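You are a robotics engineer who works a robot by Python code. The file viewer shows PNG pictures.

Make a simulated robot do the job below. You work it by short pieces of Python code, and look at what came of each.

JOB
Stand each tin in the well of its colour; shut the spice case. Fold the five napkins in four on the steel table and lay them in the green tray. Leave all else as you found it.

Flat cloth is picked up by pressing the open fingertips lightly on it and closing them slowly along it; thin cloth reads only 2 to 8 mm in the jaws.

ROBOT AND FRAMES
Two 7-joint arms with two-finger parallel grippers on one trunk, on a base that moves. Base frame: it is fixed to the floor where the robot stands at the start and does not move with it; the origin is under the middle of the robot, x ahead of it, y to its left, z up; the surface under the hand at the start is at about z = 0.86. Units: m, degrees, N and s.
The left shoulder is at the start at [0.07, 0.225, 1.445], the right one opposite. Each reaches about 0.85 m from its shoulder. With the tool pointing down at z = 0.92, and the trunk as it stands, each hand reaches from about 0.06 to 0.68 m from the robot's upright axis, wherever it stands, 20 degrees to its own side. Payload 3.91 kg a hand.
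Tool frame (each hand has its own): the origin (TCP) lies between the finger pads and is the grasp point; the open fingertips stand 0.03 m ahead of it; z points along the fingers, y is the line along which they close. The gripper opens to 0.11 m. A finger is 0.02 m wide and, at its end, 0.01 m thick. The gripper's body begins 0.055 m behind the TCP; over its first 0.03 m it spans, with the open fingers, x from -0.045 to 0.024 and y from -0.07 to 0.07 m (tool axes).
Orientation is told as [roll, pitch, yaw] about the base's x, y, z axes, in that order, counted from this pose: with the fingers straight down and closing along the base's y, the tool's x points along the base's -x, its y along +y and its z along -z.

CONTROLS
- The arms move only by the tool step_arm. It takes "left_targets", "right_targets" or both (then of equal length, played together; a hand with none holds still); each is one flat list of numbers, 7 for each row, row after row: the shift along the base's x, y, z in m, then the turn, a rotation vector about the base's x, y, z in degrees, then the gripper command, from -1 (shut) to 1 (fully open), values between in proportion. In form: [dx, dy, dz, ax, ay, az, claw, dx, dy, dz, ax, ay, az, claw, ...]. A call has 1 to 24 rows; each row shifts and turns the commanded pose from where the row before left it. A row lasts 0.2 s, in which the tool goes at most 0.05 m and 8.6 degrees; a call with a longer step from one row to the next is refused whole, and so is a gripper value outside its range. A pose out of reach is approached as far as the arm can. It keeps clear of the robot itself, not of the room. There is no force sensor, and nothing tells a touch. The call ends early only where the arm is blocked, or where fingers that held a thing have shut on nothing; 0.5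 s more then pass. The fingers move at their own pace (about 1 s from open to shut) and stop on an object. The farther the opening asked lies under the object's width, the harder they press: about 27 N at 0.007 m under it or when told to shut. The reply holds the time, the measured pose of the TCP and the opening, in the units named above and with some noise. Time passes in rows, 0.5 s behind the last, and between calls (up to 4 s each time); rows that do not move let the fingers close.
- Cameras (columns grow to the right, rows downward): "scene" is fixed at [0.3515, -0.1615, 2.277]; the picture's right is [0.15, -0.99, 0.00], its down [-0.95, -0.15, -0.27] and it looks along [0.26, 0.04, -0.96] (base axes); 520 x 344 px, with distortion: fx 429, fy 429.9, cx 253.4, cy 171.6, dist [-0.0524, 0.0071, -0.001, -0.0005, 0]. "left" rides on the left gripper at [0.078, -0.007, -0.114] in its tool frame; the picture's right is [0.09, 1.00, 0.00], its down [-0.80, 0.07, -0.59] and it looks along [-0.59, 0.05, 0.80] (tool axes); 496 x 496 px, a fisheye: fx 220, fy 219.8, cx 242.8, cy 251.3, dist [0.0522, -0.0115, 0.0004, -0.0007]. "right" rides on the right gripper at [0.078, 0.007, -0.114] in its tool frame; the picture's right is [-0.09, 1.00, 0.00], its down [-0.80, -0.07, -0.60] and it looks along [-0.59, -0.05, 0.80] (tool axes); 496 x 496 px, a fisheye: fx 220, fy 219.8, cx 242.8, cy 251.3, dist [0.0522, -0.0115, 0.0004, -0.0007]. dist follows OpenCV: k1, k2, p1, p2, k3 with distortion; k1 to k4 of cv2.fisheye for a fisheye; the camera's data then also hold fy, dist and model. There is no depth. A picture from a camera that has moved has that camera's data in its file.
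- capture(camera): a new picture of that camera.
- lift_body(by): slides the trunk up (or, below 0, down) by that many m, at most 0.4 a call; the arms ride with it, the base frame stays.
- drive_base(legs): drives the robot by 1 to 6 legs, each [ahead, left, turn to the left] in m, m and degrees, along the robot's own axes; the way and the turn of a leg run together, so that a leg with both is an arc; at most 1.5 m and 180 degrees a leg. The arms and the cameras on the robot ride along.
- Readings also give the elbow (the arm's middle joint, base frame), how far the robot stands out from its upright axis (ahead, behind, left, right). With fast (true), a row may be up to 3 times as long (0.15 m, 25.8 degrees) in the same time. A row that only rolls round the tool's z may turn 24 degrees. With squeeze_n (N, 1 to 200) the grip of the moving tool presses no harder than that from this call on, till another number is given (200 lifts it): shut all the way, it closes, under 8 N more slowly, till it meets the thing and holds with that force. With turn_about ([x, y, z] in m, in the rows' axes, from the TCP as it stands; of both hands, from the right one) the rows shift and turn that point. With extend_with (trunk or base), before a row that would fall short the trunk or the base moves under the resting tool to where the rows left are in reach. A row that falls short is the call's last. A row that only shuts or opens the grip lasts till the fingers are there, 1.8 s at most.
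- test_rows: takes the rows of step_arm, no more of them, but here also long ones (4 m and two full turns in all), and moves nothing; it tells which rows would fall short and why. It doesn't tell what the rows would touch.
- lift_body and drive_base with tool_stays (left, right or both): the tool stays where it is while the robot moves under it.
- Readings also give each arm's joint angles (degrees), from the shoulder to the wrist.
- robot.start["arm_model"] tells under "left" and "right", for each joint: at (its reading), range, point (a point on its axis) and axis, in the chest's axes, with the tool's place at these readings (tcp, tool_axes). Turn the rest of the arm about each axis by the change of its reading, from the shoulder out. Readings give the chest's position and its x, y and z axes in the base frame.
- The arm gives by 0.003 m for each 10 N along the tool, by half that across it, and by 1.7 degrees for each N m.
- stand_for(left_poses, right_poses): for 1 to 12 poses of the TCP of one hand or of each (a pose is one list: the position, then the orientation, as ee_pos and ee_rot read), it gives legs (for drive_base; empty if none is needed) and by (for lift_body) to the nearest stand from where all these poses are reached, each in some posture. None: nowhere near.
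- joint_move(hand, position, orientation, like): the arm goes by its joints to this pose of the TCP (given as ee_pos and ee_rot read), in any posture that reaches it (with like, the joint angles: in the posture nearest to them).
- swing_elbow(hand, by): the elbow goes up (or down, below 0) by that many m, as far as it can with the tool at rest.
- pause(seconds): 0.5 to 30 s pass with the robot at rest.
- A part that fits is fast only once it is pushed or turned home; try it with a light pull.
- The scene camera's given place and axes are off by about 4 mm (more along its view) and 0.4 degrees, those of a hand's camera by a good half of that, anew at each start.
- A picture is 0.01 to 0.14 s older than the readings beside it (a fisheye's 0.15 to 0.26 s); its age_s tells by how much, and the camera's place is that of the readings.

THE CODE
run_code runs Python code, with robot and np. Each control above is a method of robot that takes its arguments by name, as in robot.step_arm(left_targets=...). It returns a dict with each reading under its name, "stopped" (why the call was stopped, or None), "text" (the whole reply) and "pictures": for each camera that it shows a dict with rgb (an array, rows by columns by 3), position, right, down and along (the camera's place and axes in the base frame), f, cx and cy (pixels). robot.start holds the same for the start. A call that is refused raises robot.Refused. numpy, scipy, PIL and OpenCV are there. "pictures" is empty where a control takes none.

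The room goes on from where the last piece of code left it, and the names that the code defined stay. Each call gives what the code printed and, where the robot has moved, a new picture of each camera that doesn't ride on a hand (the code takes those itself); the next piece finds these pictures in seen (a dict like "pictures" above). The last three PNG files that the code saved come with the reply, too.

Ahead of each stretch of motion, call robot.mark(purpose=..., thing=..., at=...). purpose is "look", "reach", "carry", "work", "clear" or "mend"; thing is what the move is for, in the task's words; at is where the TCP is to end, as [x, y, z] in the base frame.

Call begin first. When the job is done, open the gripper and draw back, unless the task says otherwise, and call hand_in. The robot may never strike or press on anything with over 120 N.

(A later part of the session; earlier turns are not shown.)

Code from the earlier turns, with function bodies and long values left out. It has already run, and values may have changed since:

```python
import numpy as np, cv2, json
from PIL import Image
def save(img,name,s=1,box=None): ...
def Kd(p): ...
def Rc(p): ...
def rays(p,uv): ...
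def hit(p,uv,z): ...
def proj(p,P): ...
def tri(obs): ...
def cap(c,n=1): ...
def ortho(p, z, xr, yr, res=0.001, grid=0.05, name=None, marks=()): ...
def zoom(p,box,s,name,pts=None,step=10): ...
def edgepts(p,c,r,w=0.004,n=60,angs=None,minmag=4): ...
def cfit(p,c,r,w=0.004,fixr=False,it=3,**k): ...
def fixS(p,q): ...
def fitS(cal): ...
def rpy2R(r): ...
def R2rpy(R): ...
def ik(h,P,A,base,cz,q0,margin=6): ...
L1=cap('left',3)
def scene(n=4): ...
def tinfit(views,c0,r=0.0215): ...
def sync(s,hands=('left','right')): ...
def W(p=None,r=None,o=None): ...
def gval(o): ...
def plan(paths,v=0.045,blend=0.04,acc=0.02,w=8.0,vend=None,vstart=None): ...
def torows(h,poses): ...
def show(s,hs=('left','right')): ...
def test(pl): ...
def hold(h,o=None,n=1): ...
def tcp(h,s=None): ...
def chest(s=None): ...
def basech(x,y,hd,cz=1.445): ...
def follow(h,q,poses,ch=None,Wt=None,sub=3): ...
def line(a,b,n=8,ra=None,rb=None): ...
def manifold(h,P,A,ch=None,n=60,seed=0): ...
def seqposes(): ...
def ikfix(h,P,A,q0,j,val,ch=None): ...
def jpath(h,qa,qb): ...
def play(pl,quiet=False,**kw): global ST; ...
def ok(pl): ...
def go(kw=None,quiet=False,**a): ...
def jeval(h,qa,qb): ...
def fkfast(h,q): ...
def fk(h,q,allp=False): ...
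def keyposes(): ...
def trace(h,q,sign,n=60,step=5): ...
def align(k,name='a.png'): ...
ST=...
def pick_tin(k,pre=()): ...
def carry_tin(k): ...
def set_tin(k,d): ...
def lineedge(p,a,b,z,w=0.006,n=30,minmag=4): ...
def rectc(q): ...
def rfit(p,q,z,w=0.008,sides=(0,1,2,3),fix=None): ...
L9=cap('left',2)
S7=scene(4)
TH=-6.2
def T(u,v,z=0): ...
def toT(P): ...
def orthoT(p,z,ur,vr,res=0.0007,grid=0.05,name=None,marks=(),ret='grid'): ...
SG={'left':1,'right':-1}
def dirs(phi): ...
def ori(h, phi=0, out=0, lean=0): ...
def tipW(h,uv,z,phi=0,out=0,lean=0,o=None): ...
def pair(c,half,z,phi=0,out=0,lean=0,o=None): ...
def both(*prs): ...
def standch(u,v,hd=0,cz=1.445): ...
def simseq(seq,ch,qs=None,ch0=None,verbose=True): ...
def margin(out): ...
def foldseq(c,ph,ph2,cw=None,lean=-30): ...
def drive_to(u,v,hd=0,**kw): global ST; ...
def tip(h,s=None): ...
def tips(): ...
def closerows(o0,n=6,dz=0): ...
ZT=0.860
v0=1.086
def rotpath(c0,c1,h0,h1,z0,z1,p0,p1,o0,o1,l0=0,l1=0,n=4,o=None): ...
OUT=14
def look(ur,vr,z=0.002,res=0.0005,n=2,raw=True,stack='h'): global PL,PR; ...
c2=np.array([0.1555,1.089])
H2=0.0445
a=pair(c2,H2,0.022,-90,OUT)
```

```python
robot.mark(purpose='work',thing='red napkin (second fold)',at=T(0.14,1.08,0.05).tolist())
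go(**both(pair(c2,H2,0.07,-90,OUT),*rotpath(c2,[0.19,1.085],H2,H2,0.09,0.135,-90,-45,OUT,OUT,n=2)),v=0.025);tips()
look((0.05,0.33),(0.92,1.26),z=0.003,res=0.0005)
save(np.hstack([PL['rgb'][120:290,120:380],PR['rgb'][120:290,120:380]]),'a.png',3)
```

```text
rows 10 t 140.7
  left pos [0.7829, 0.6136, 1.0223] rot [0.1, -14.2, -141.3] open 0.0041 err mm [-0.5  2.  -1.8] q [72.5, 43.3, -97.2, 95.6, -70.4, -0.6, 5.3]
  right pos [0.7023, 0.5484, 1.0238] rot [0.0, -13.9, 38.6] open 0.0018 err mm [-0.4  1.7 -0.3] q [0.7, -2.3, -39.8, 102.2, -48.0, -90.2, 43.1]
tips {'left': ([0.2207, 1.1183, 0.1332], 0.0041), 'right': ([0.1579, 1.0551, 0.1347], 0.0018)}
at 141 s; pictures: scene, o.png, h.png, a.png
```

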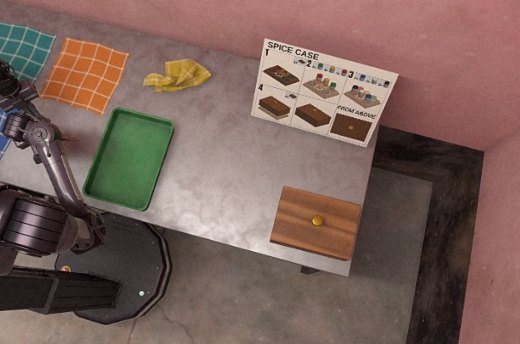

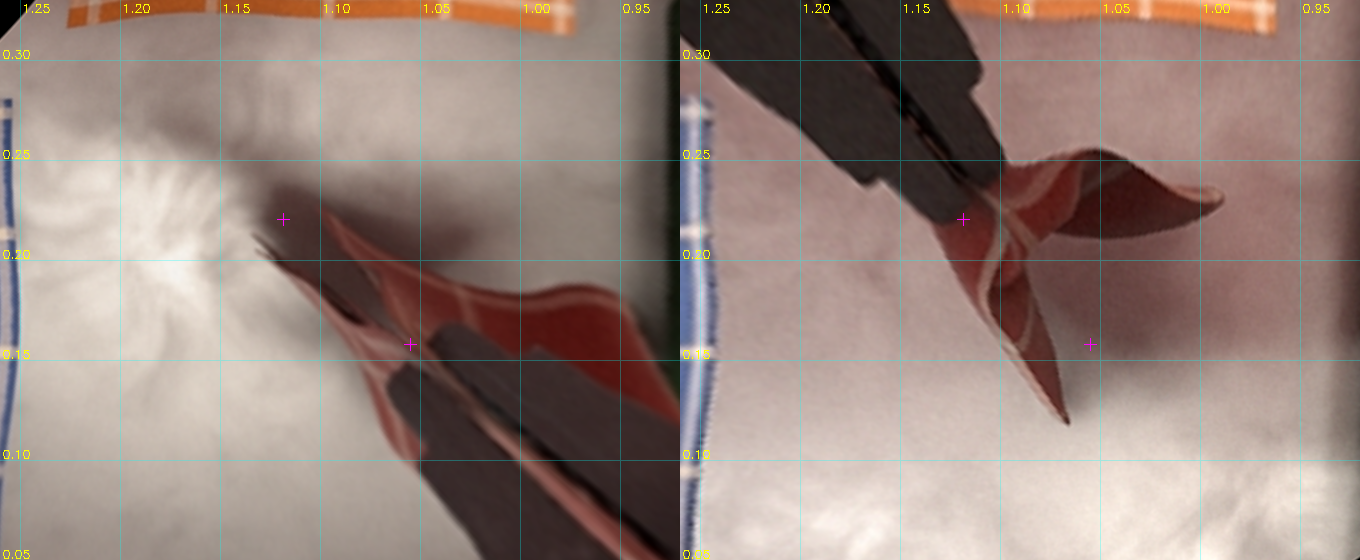

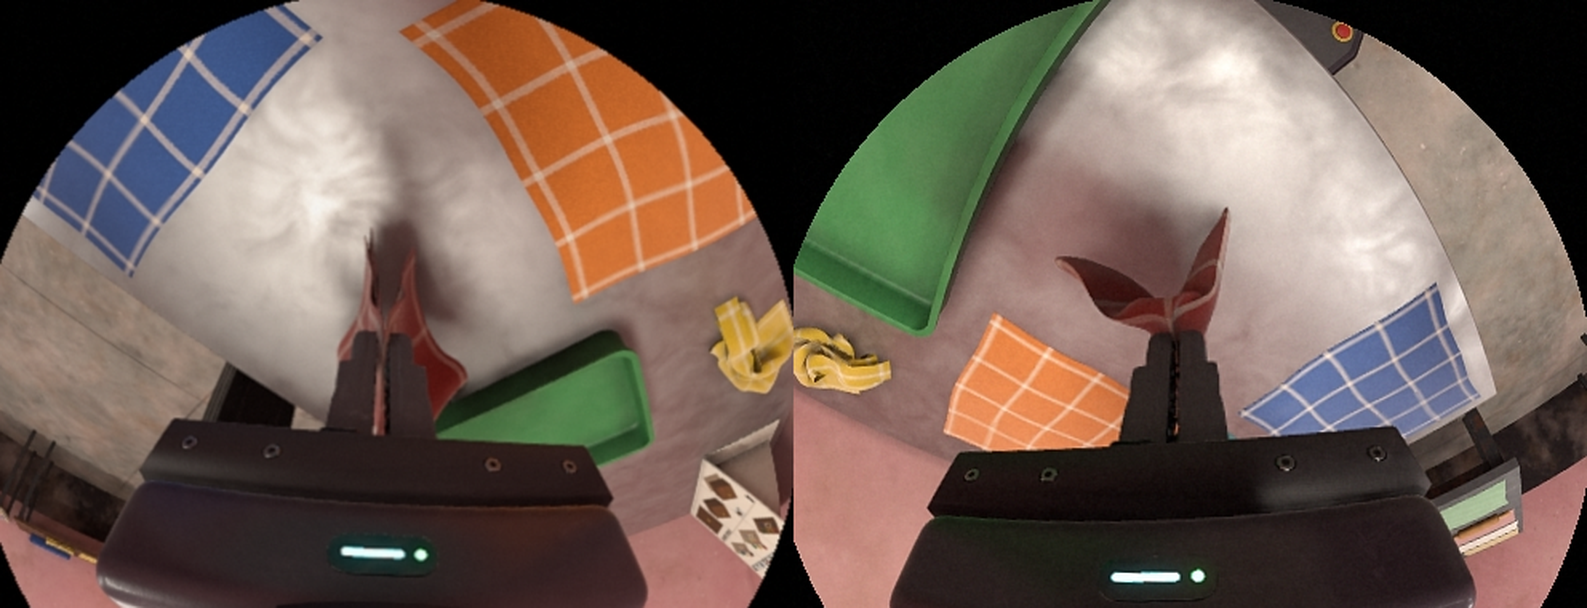

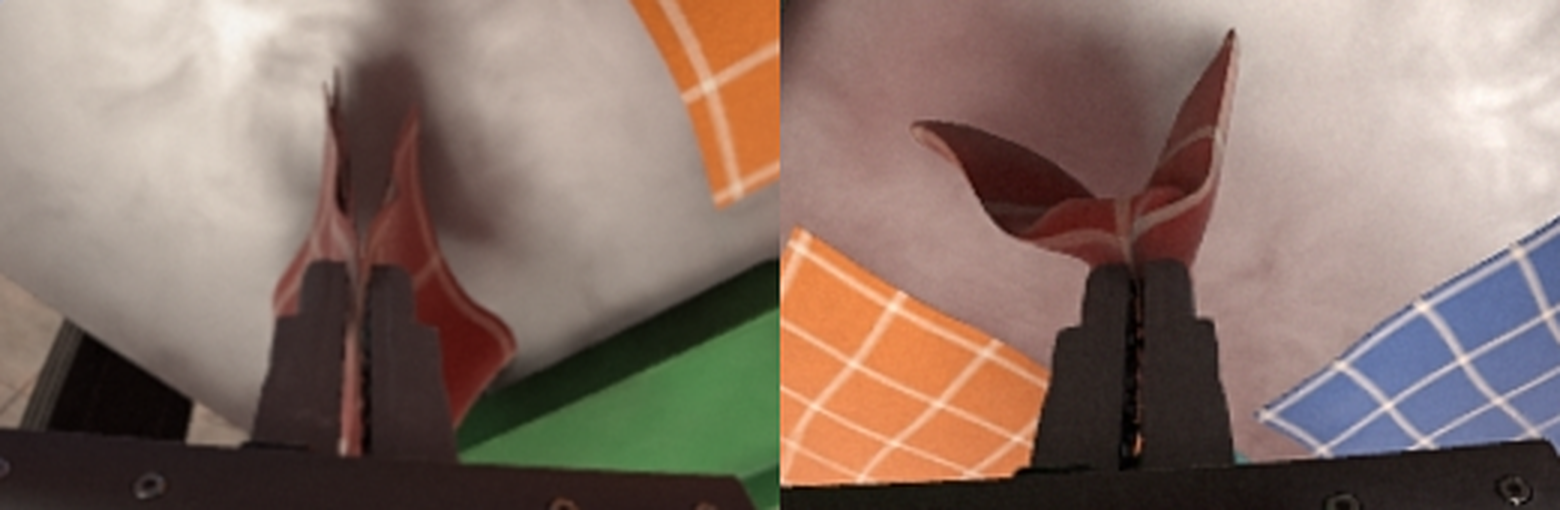

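```python
v0=1.07
pth=[pair([0.225,1.08],H2,0.13,-20,OUT),pair([0.215,v0],H2,0.108,0,OUT),pair([0.18,v0],H2,0.085,0,OUT,-5),pair([0.125,v0],H2,0.04,0,OUT,-12),pair([0.095,v0],H2,0.016,0,OUT,-15)]
pl=plan(both(*pth),v=0.022);print(ok(pl))
for h in SG: print(follow(h,ST[h+'_joint angles'],pl[h])[::2].round(0))
```

```text
TEST: right hand would fall short: row 4, 5, 6 (row 4: the arm would meet the robot's body; short by 0.012 m and 8.0 degrees; another posture of the arm reaches the last pose; with extend_with the robot looks for a place from which the rows are in reach)
False
[[  72.   43.  -96.   94.  -70.   -1.   10.]
 [  69.   46.  -94.   95.  -67.   -3.   22.]
 [  65.   49.  -92.   99.  -62.   -8.   37.]
 [  60.   52.  -93.  105.  -55.  -16.   44.]
 [  55.   56.  -97.  111.  -45.  -24.   40.]
 [  49.   59. -101.  114.  -32.  -31.   32.]
 [  44.   59. -106.  114.  -16.  -36.   21.]]
[[  1.  -5. -34.  99. -52. -90.  36.]
 [  3. -12. -23.  93. -62. -90.  19.]
 [  6. -16. -15.  86. -71. -91.   6.]
 [  6. -10. -20.  86. -72. -85.   3.]
 [  5.   5. -37.  94. -57. -73.   5.]
 [  8.  16. -55.  98. -39. -66.   5.]
 [ 12.  23. -71.  99. -20. -62.   3.]]
at 141 s; pictures: scene
```

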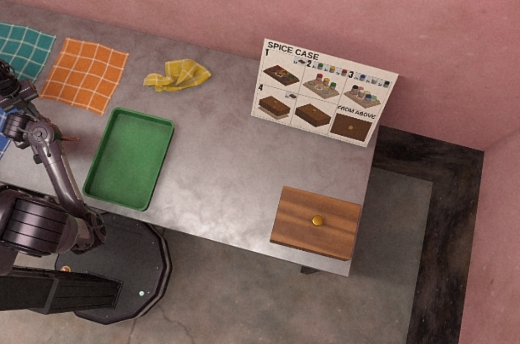

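```python
v0=1.07
for l0 in(-8,-14):
    pth=[pair([0.22,1.08],H2,0.13,-22,OUT,l0*.6),pair([0.21,v0],H2,0.108,0,OUT,l0),pair([0.175,v0],H2,0.085,0,OUT,l0-3),pair([0.125,v0],H2,0.04,0,OUT,-20),pair([0.095,v0],H2,0.018,0,OUT,-22)]
    pl=plan(both(*pth),v=0.022);r=ok(pl);print(l0,r)
    Q=follow('right',ST['right_joint angles'],pl['right']);print(Q[::2].round(0))
    if r: break
print(trace('right',Q[-1],-1,50)[::4].round(2));print(trace('right',Q[-1],1,50)[::4].round(2))
```

```text
-8 True
[[  2.  -4. -36. 100. -52. -89.  37.]
 [  5.  -5. -31.  96. -60. -87.  26.]
 [  8.  -4. -29.  92. -67. -82.  16.]
 [ 10.   3. -35.  93. -65. -74.  11.]
 [ 11.  15. -52.  99. -46. -68.  10.]
 [ 18.  24. -73. 101. -23. -63.   7.]
 [ 23.  25. -90. 101.  -4. -61.   4.]]
[[  24.62   24.9   -94.51  100.      0.58  -61.07    3.85    0.18   -0.33   -0.25]
 [  33.14   23.6  -101.88   99.93   -7.02  -60.77   18.45    0.22   -0.33   -0.24]
 [  41.48   20.87 -109.24   99.69  -14.24  -59.74   33.12    0.25   -0.32   -0.22]
 [  49.57   16.63 -116.7    99.36  -20.62  -57.93   47.83    0.28   -0.29   -0.2 ]
 [  57.34   10.83 -124.31   99.    -25.69  -55.34   62.48    0.31   -0.27   -0.17]
 [  64.7     3.47 -132.01   98.72  -29.07  -52.     76.94    0.33   -0.23   -0.14]
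 [  71.49   -5.36 -139.68   98.59  -30.56  -48.1    91.04    0.34   -0.19   -0.11]
 [  77.62  -15.45 -147.15   98.63  -30.18  -43.92  104.69    0.34   -0.14   -0.08]
 [  83.03  -26.52 -154.35   98.81  -28.13  -39.76  117.9     0.32   -0.08   -0.05]
 [  87.66  -38.29 -161.36   99.09  -24.7   -35.93  130.71    0.29   -0.04   -0.03]
 [  91.39  -50.51 -168.42   99.4   -20.2   -32.66  143.18    0.25    0.01   -0.01]
 [  93.63  -62.85 -176.19   99.69  -14.95  -30.12  155.31    0.2     0.04   -0.01]
 [  92.19  -74.3  -186.48   99.89   -9.61  -28.48  166.36    0.15    0.06   -0.02]]
[[  24.62   24.9   -94.51  100.      0.58  -61.07    3.85    0.18   -0.33   -0.25]
 [  15.96   24.77  -86.99   99.9     8.11  -60.66  -10.68    0.14   -0.33   -0.27]
 [   7.23   23.18  -79.22   99.64   15.15  -59.54  -25.16    0.1    -0.33   -0.28]
 [  -1.48   20.08  -71.15   99.3    21.27  -57.68  -39.58    0.06   -0.31   -0.29]
 [ -10.01   15.38  -62.81   98.95   26.07  -55.06  -53.89    0.02   -0.29   -0.29]
 [ -18.18    9.02  -54.35   98.68   29.23  -51.74  -68.01   -0.02   -0.26   -0.29]
 [ -25.79    1.06  -45.98   98.56   30.57  -47.88  -81.84   -0.05   -0.22   -0.28]
 [ -32.68   -8.32  -37.91   98.61   30.11  -43.74  -95.3    -0.08   -0.17   -0.26]
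 [ -38.78  -18.85  -30.25   98.8    28.02  -39.62 -108.39   -0.1    -0.12   -0.23]
 [ -44.07  -30.24  -22.98   99.08   24.57  -35.82 -121.14   -0.1    -0.07   -0.2 ]
 [ -48.51  -42.22  -15.93   99.39   20.03  -32.56 -133.61   -0.09   -0.02   -0.16]
 [ -51.89  -54.54   -8.72   99.68   14.71  -30.03 -145.84   -0.06    0.02   -0.12]
 [ -53.33  -66.8    -0.38   99.89    8.96  -28.34 -157.7    -0.02    0.05   -0.09]]
at 141 s; pictures: scene
```

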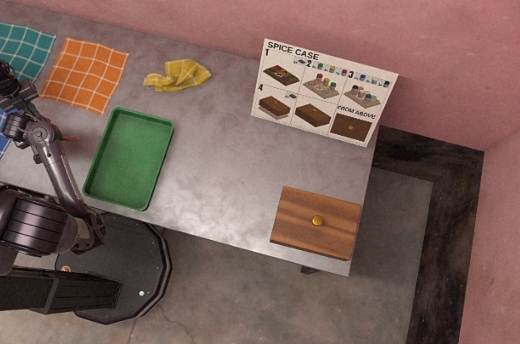

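```python
play(pl);tips()
look((0.03,0.28),(0.95,1.2),z=0.004,res=0.0004)
save(np.hstack([PL['rgb'][120:290,120:380],PR['rgb'][120:290,120:380]]),'a.png',3)
```

```text
rows 14 t 144.6
  left pos [0.6406, 0.6289, 0.904] rot [22.5, -13.3, -101.6] open 0.0029 err mm [-1.2  1.8 -1. ] q [37.5, 60.5, -110.9, 114.6, 6.7, -38.7, 4.7]
  right pos [0.6303, 0.5257, 0.9058] rot [-22.7, -13.2, 89.1] open 0.002 err mm [-0.3  1.5  0.8] q [25.1, 24.8, -95.9, 100.3, 2.0, -61.2, 3.9]
tips {'left': ([0.0936, 1.116, 0.017], 0.0029), 'right': ([0.0946, 1.0271, 0.0189], 0.002)}
at 145 s; pictures: scene, o.png, h.png, a.png
```

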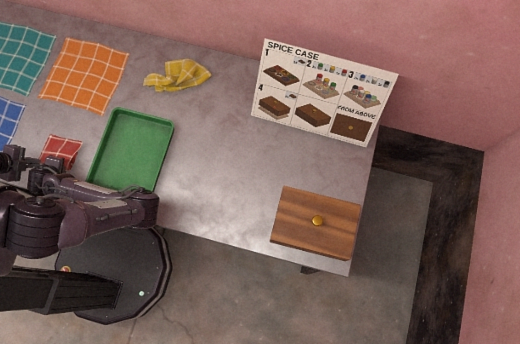

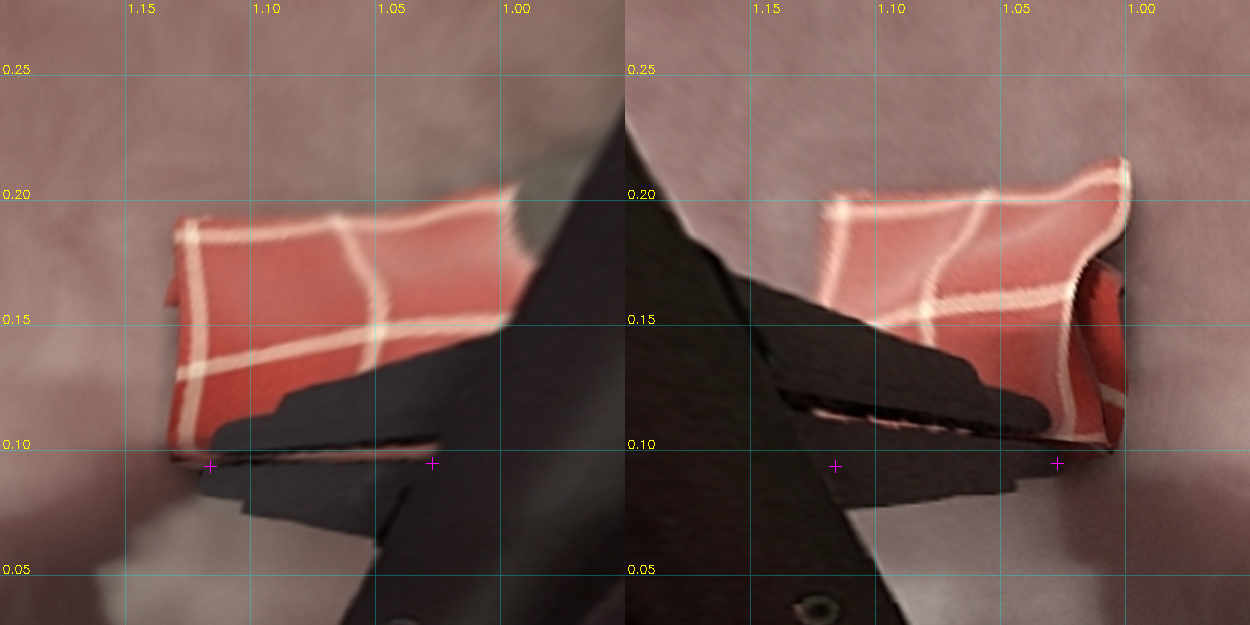

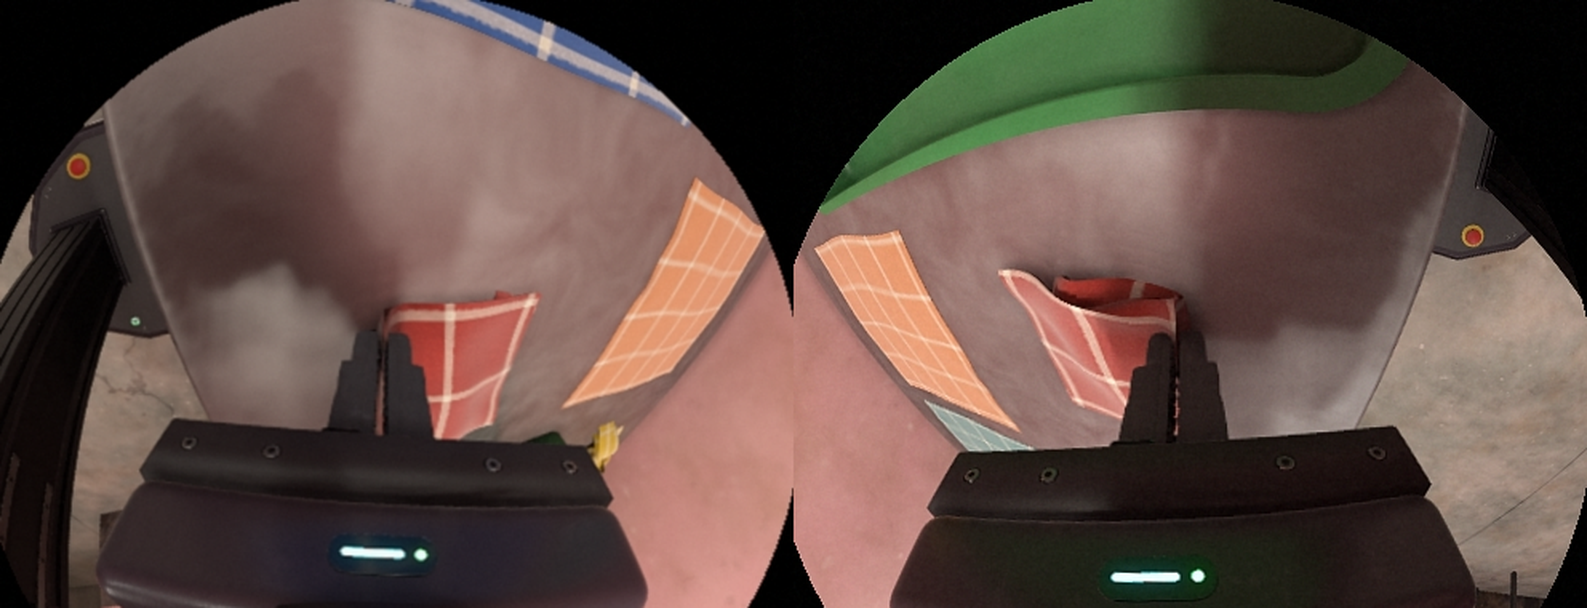

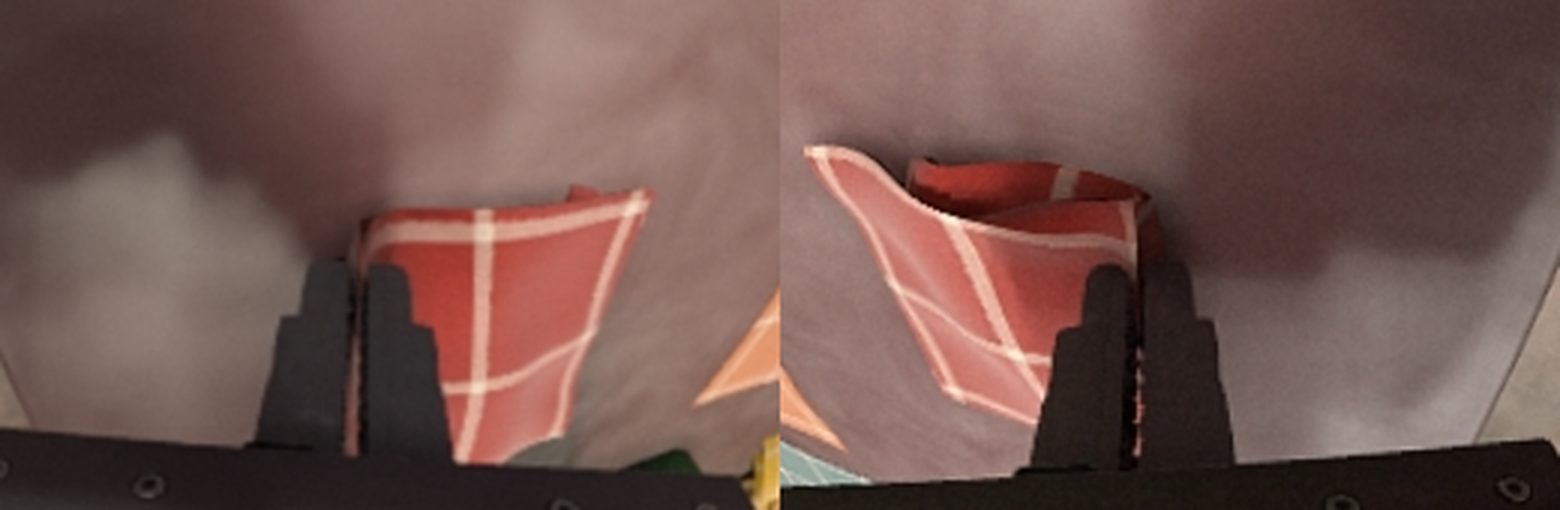

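```python
s=robot.swing_elbow(hand='right',by=0.08);ST=s;show(s,['right']);print(s['right_elbow'])
print('rim corner',[ (toT(x[0]).round(3),x[1]) for x in [tri([(L1,(347,25)),(L9,(197.5,69.5))]),tri([(L1,(297,217)),(L9,(180,255))])]])
for z in(0.03,0.035,0.04):
    print(z,[toT(np.r_[rfit(p,[*T(0.195,0.815)[:2],TH,0.171,0.12],ZT+z,w=0.006)[0][:2]]).round(4) for p in(L1,L9,S7)],rfit(S7,[*T(0.195,0.815)[:2],TH,0.171,0.12],ZT+z,w=0.006)[0][2:].round(4))
a=orthoT(L1,0.003,(-0.01,0.4),(0.66,0.96),0.0006);b=orthoT(L9,0.003,(-0.01,0.4),(0.66,0.96),0.0006);c_=orthoT(S7,0.033,(-0.01,0.4),(0.66,0.96),0.0006);Image.fromarray(np.hstack([a,b,c_])).save('a.png')
```

```text
right pos [0.6299, 0.5261, 0.9052] rot [-22.7, -13.2, 89.1] open 0.002 err mm [-0.7  1.9  0.2] q [56.4, 11.4, -123.8, 99.7, -24.6, -56.5, 60.9]
[0.633, 0.199, 1.27]
rim corner [(array([0.028, 0.91 , 0.021]), [array([0.5, 1.7]), array([-0.9, -1.6])]), (array([0.346, 0.916, 0.032]), [array([-0.2, -0.7]), array([0.2, 0.6])])]
0.03 [array([0.1943, 0.8181]), array([0.1924, 0.816 ]), array([0.1895, 0.8108])] [-6.2092  0.1698  0.1183]
0.035 [array([0.188 , 0.8174]), array([0.1943, 0.8138]), array([0.1889, 0.8161])] [-6.1687  0.1696  0.1249]
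0.04 [array([0.1939, 0.8171]), array([0.1992, 0.8169]), array([0.191 , 0.8164])] [-6.0162  0.1692  0.1208]
at 146 s; pictures: scene, a.png
```

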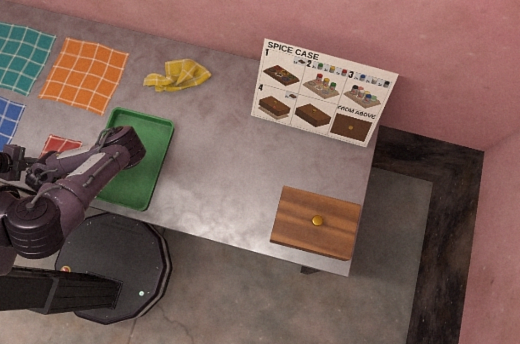

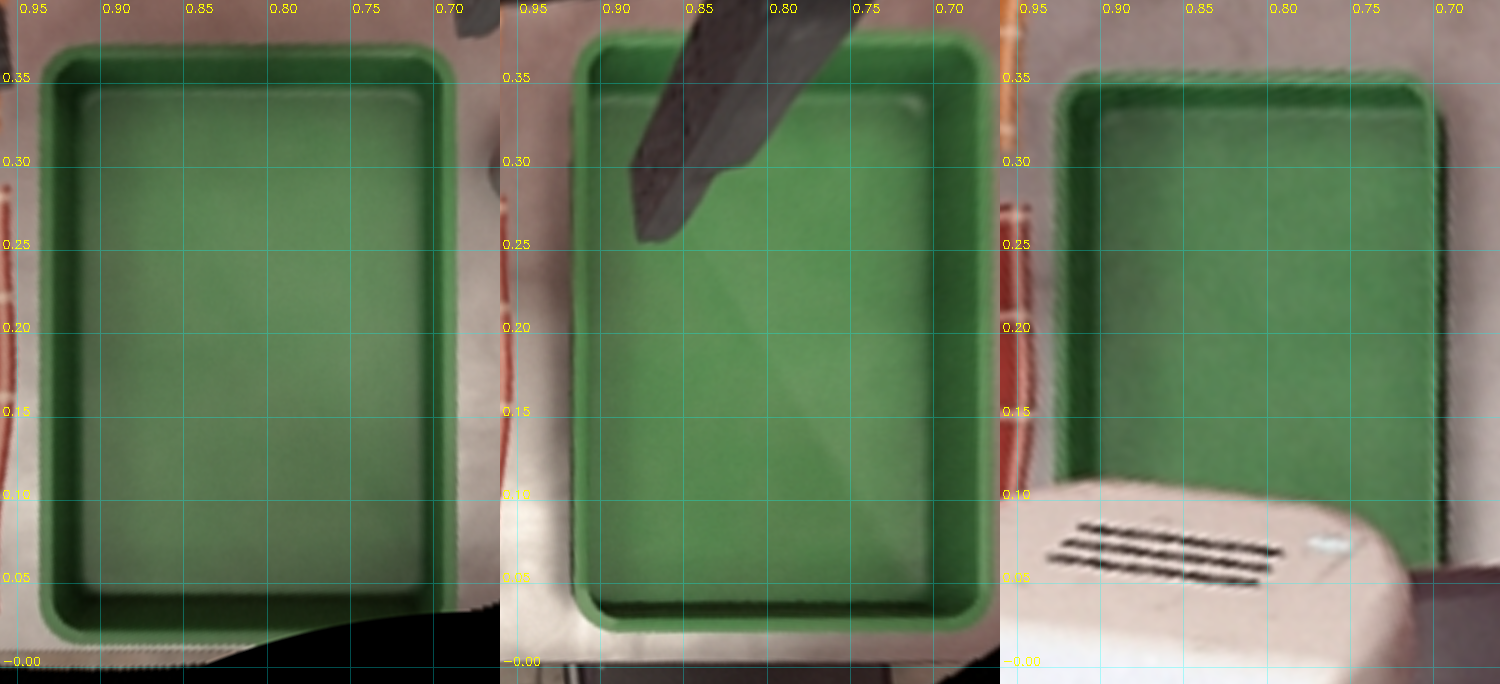

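```python
VT=0.81
up=[pair([0.16,1.06],H2,0.10,0,OUT,-14),pair([0.22,1.0],H2,0.16,0,OUT,-10),pair([0.325,0.85],H2,0.16,0,OUT,-10),pair([0.335,VT],H2,0.14,0,OUT,-10)]
dn=[pair([0.325,VT],H2,0.113,0,OUT,-12),pair([0.29,VT],H2,0.09,0,OUT,-18),pair([0.245,VT],H2,0.047,0,OUT,-27),pair([0.222,VT],H2,0.022,0,OUT,-30)]
pl=plan(both(*up,*dn),v=0.03);print(ok(pl))
for h in SG: print(follow(h,ST[h+'_joint angles'],pl[h])[::3].round(0))
if ok(pl):
    robot.mark(purpose='carry',thing='red napkin',at=T(0.222,VT,0.05).tolist())
    go(**both(*up),v=0.035);tips()
    look((0.15,0.4),(0.68,0.94),z=0.004,res=0.0004)
    save(np.hstack([PL['rgb'][120:290,120:380],PR['rgb'][120:290,120:380]]),'a.png',3)
```

```text
True
[[  40.   61. -108.  116.   -2.  -40.   10.]
 [  52.   60.  -96.  119.  -39.  -35.   37.]
 [  61.   47.  -88.  114.  -59.  -28.   53.]
 [  65.   32.  -87.  100.  -65.  -25.   57.]
 [  68.   15.  -87.   80.  -65.  -22.   55.]
 [  66.    2.  -90.   63.  -59.  -22.   50.]
 [  59.    7. -101.   79.  -41.  -39.   51.]
 [  56.    6. -115.   81.  -22.  -49.   47.]]
[[  57.   14. -119.  101.  -30.  -54.   62.]
 [  62.   20. -104.  105.  -52.  -41.   69.]
 [  70.   29.  -98.  107.  -60.  -28.   68.]
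 [  73.   39.  -97.  104.  -58.  -19.   57.]
 [  75.   46.  -96.   97.  -56.  -10.   45.]
 [  72.   50.  -99.   90.  -49.   -7.   34.]
 [  60.   59. -105.  102.  -24.  -22.   24.]
 [  50.   59. -112.  103.    2.  -28.   11.]]
rows 15 t 150.3
  left pos [0.8574, 0.343, 1.0274] rot [10.3, -13.6, -98.8] open 0.0029 err mm [-0.7  0.9 -1.3] q [67.9, 2.8, -88.9, 64.7, -61.8, -20.5, 52.0]
  right pos [0.8464, 0.2405, 1.0284] rot [-10.4, -13.7, 86.4] open 0.002 err mm [-0.5  1.3 -0.3] q [72.5, 50.5, -96.0, 91.4, -53.8, -6.9, 35.7]
tips {'left': ([0.3342, 0.8554, 0.1387], 0.0029), 'right': ([0.3344, 0.7667, 0.1397], 0.002)}
at 151 s; pictures: scene, o.png, h.png, a.png
```

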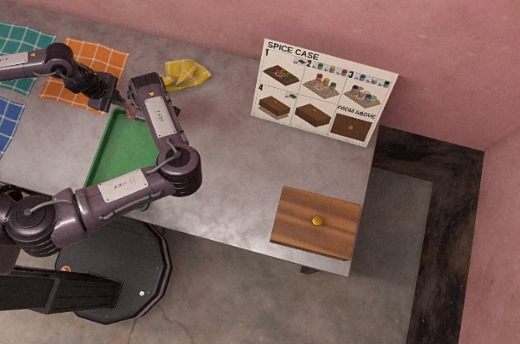

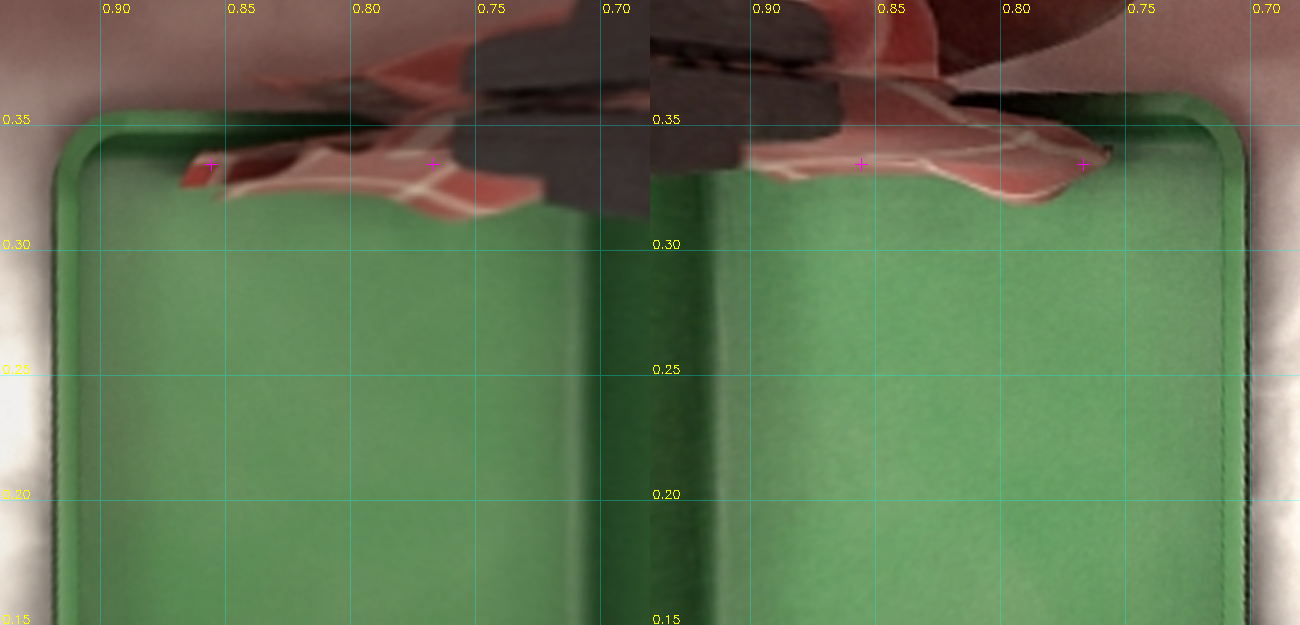

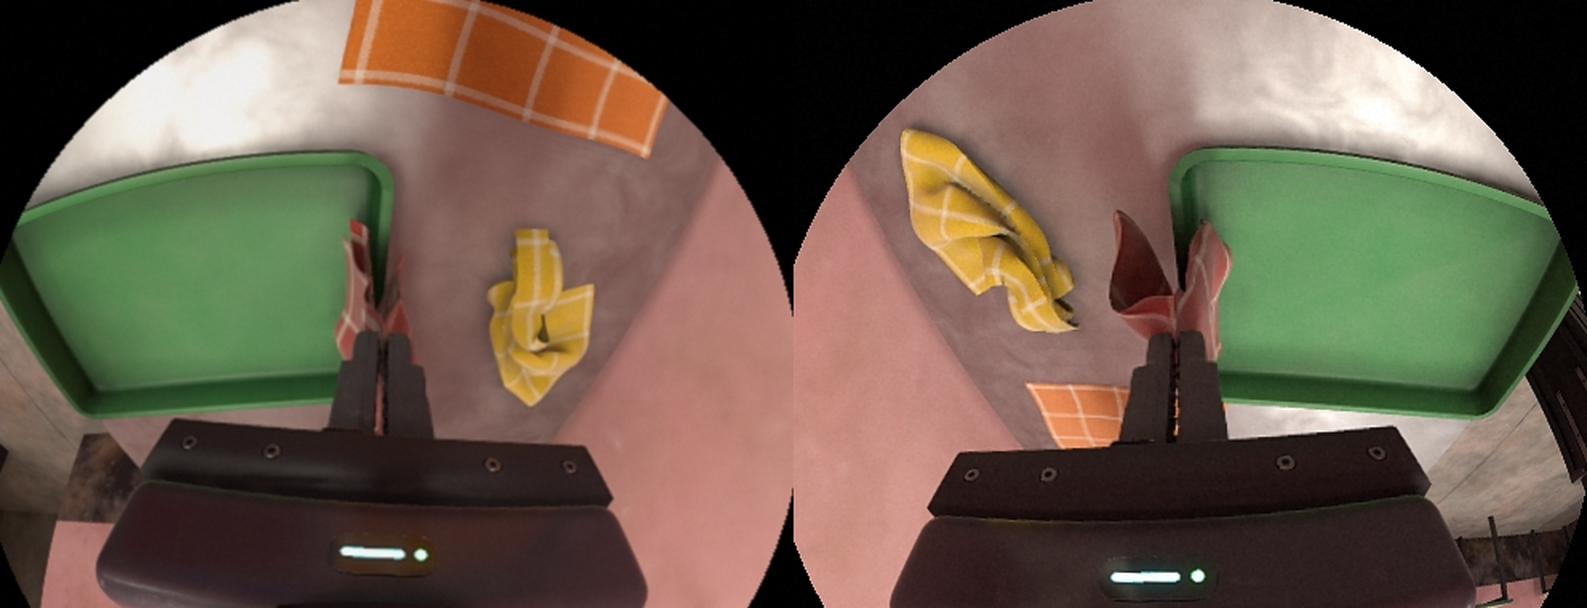

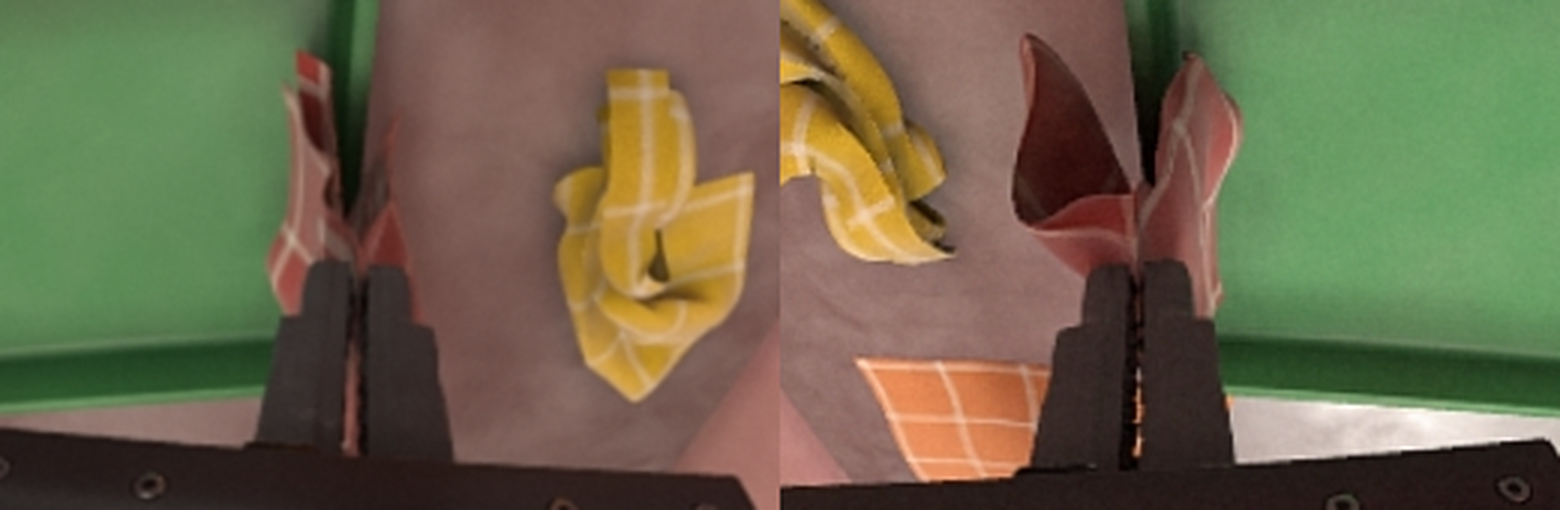

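```python
YL,YR=PL,PR
dn=[pair([0.327,VT],H2,0.114,0,OUT,-13),pair([0.285,VT],H2,0.10,0,OUT,-20),pair([0.24,VT],H2,0.062,0,OUT,-28),pair([0.214,VT],H2,0.022,0,OUT,-33)]
go(**both(*dn),v=0.02);tips()
look((0.15,0.4),(0.68,0.94),z=0.008,res=0.0004);h1=np.hstack([PL['rgb'][120:290,120:380],PR['rgb'][120:290,120:380]])
robot.mark(purpose='clear',thing='red napkin',at=T(0.17,VT,0.09).tolist())
play({h:hold(h,0.022,1) for h in SG},quiet=True)
go(**both(pair([0.178,VT],H2,0.025,0,OUT,-33),pair([0.175,VT],0.075,0.085,0,10,-15,0.05)),v=0.02,blend=0.012);tips()
look((0.15,0.4),(0.68,0.94),z=0.008,res=0.0004);h2=np.hstack([PL['rgb'][120:290,100:400],PR['rgb'][120:290,80:300]])
save(np.vstack([h1,h2]),'a.png',3)
```

```text
rows 10 t 153.2
  left pos [0.7262, 0.3577, 0.9064] rot [33.6, -11.8, -104.0] open 0.0029 err mm [-0.9  1.4 -0. ] q [56.7, 5.5, -119.4, 83.4, -17.3, -52.9, 47.6]
  right pos [0.7153, 0.2544, 0.9075] rot [-33.8, -11.7, 91.4] open 0.0018 err mm [-0.6  1.   1.1] q [46.4, 59.9, -112.2, 104.5, 10.0, -29.9, 4.5]
tips {'left': ([0.2129, 0.8557, 0.0219], 0.0029), 'right': ([0.2133, 0.7664, 0.0231], 0.0018)}
rows 6 t 156.2
  left pos [0.6983, 0.3902, 0.9735] rot [15.3, -9.7, -98.9] open 0.0499 err mm [-1.2  2.3 -0. ] q [49.8, 13.9, -90.6, 94.9, -61.0, -50.6, 61.7]
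  right pos [0.6819, 0.2295, 0.9739] rot [-15.2, -9.8, 86.4] open 0.0499 err mm [-0.3  1.1  0.4] q [59.1, 70.2, -105.2, 117.7, -32.3, -28.5, 28.3]
tips {'left': ([0.1736, 0.8871, 0.085], 0.0499), 'right': ([0.1746, 0.7361, 0.0854], 0.0499)}
at 156 s; pictures: scene, o.png, h.png, a.png
```

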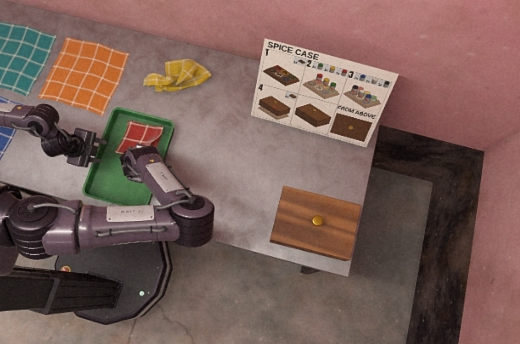

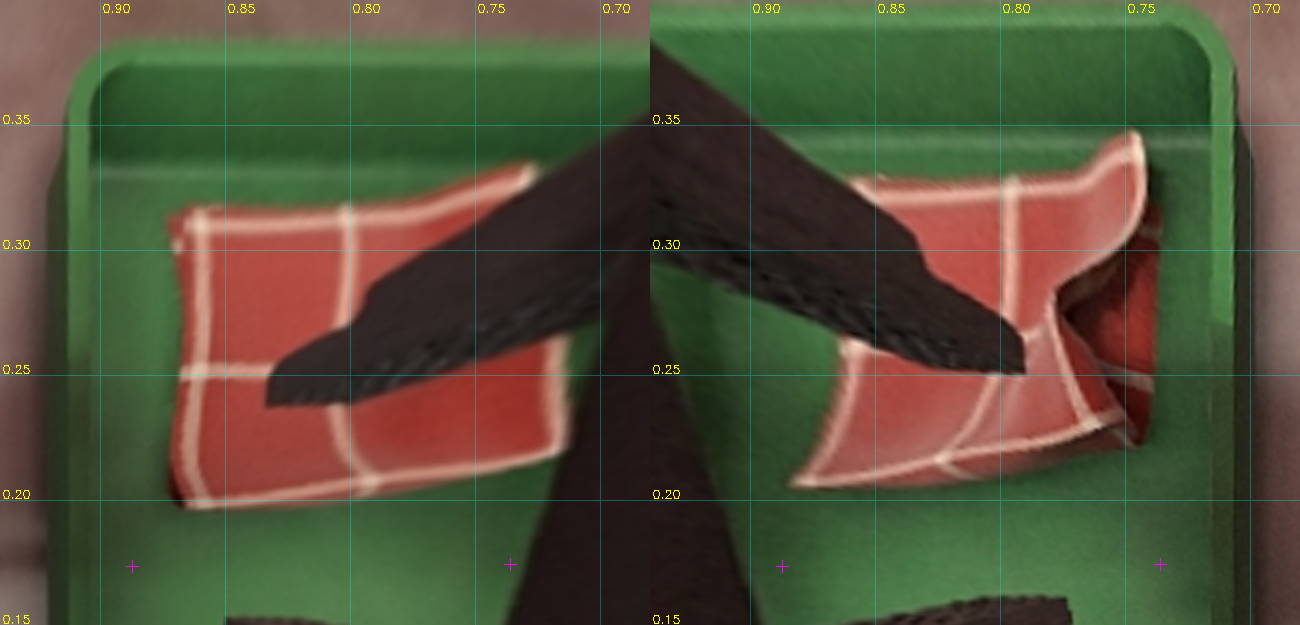

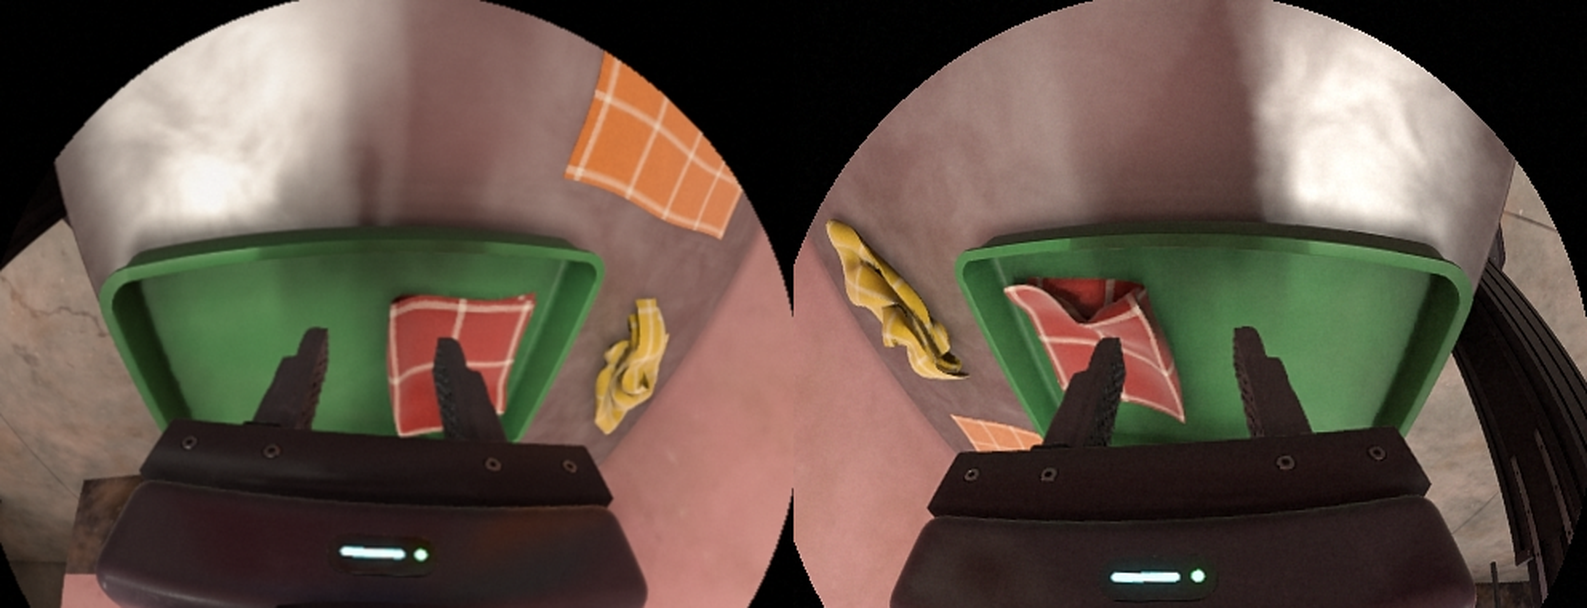

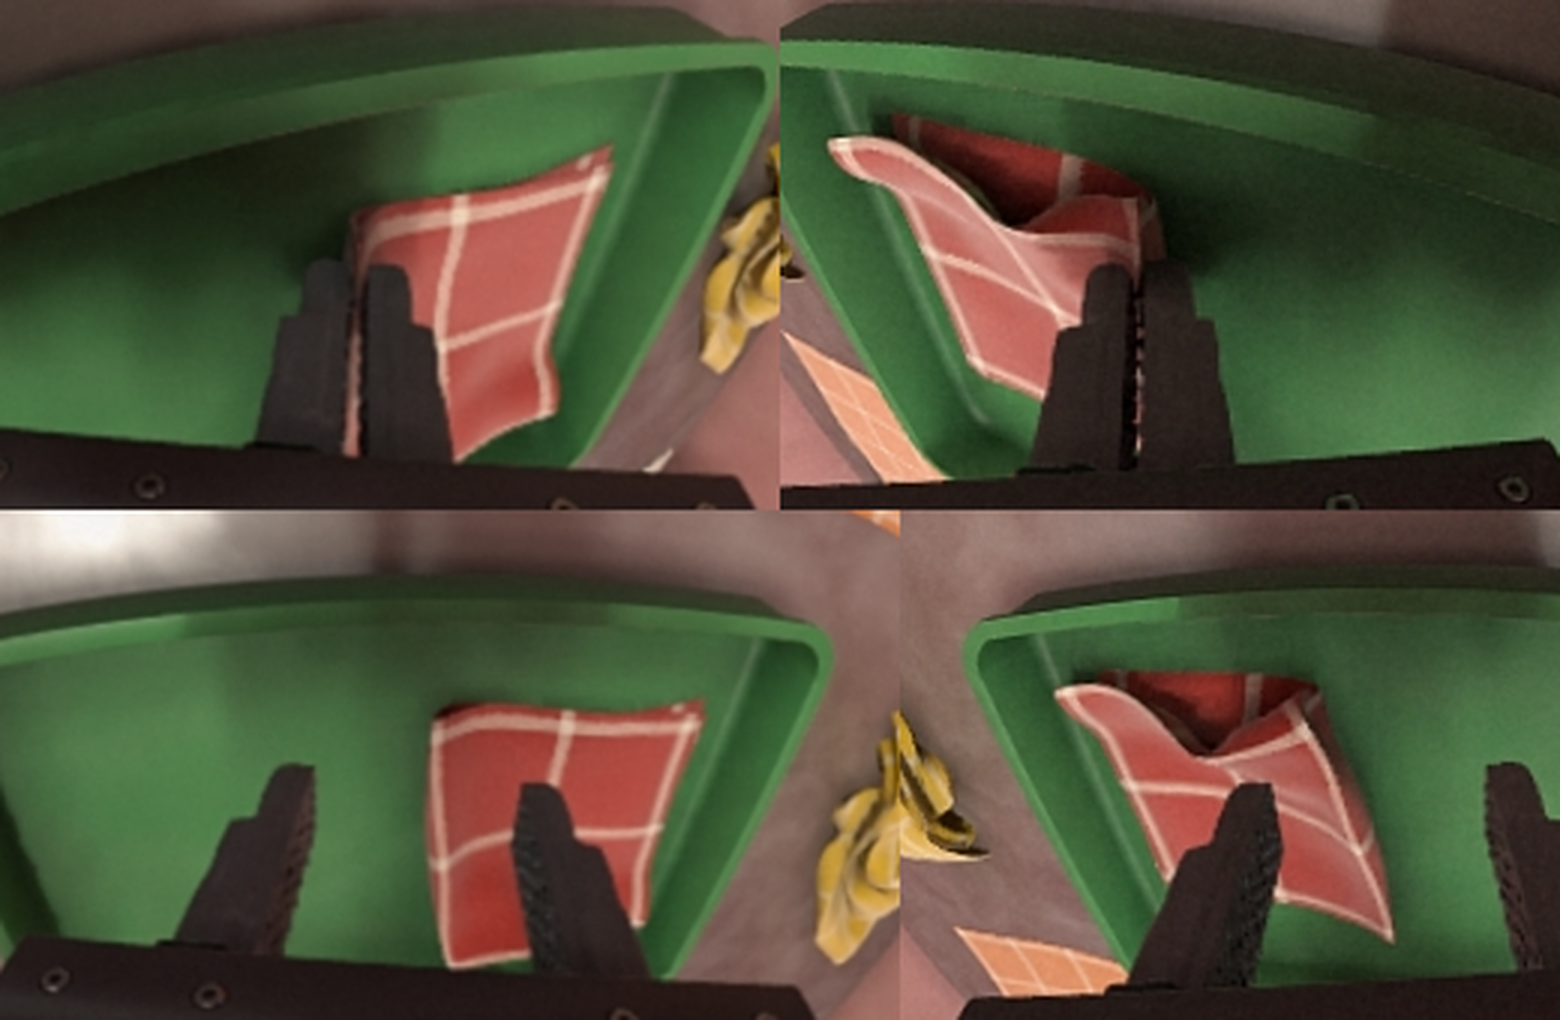

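```python
robot.mark(purpose='work',thing='red napkin (press the fold flat)',at=T(0.265,0.757,0.042).tolist())
go(right=[tipW('right',[0.268,0.757],0.055,0,5,0,0.02),tipW('right',[0.268,0.757],0.009,0,5,0)],v=0.02,blend=0.015);tips()
look((0.15,0.4),(0.68,0.94),z=0.008,res=0.0004);h1=np.hstack([PL['rgb'][150:300,210:400],PR['rgb'][120:270,100:380]])
robot.mark(purpose='clear',thing='red napkin',at=T(0.265,0.757,0.12).tolist())
go(right=[tipW('right',[0.268,0.757],0.10,0,0,0,0.05)],v=0.03)
look((0.15,0.4),(0.68,0.94),z=0.008,res=0.0004);h2=np.hstack([PL['rgb'][150:300,210:400],PR['rgb'][120:270,100:380]])
save(np.vstack([h1,h2]),'a.png',3)
```

```text
rows 9 t 158.5
  right pos [0.7846, 0.2427, 0.8993] rot [0.0, -5.2, 84.0] open 0.0202 err mm [-0.3  0.7  0.4] q [61.6, 39.1, -102.0, 77.3, -52.3, -10.8, 35.3]
tips {'left': ([0.1741, 0.8868, 0.0844], 0.0499), 'right': ([0.2676, 0.7577, 0.0094], 0.0202)}
rows 5 t 160.0
  right pos [0.7844, 0.2451, 0.9903] rot [0.1, -0.2, 83.9] open 0.0504 err mm [-0.8  0.5  0.3] q [71.3, 42.9, -99.7, 91.0, -67.4, -13.9, 46.6]
at 160 s; pictures: scene, o.png, h.png, a.png
```

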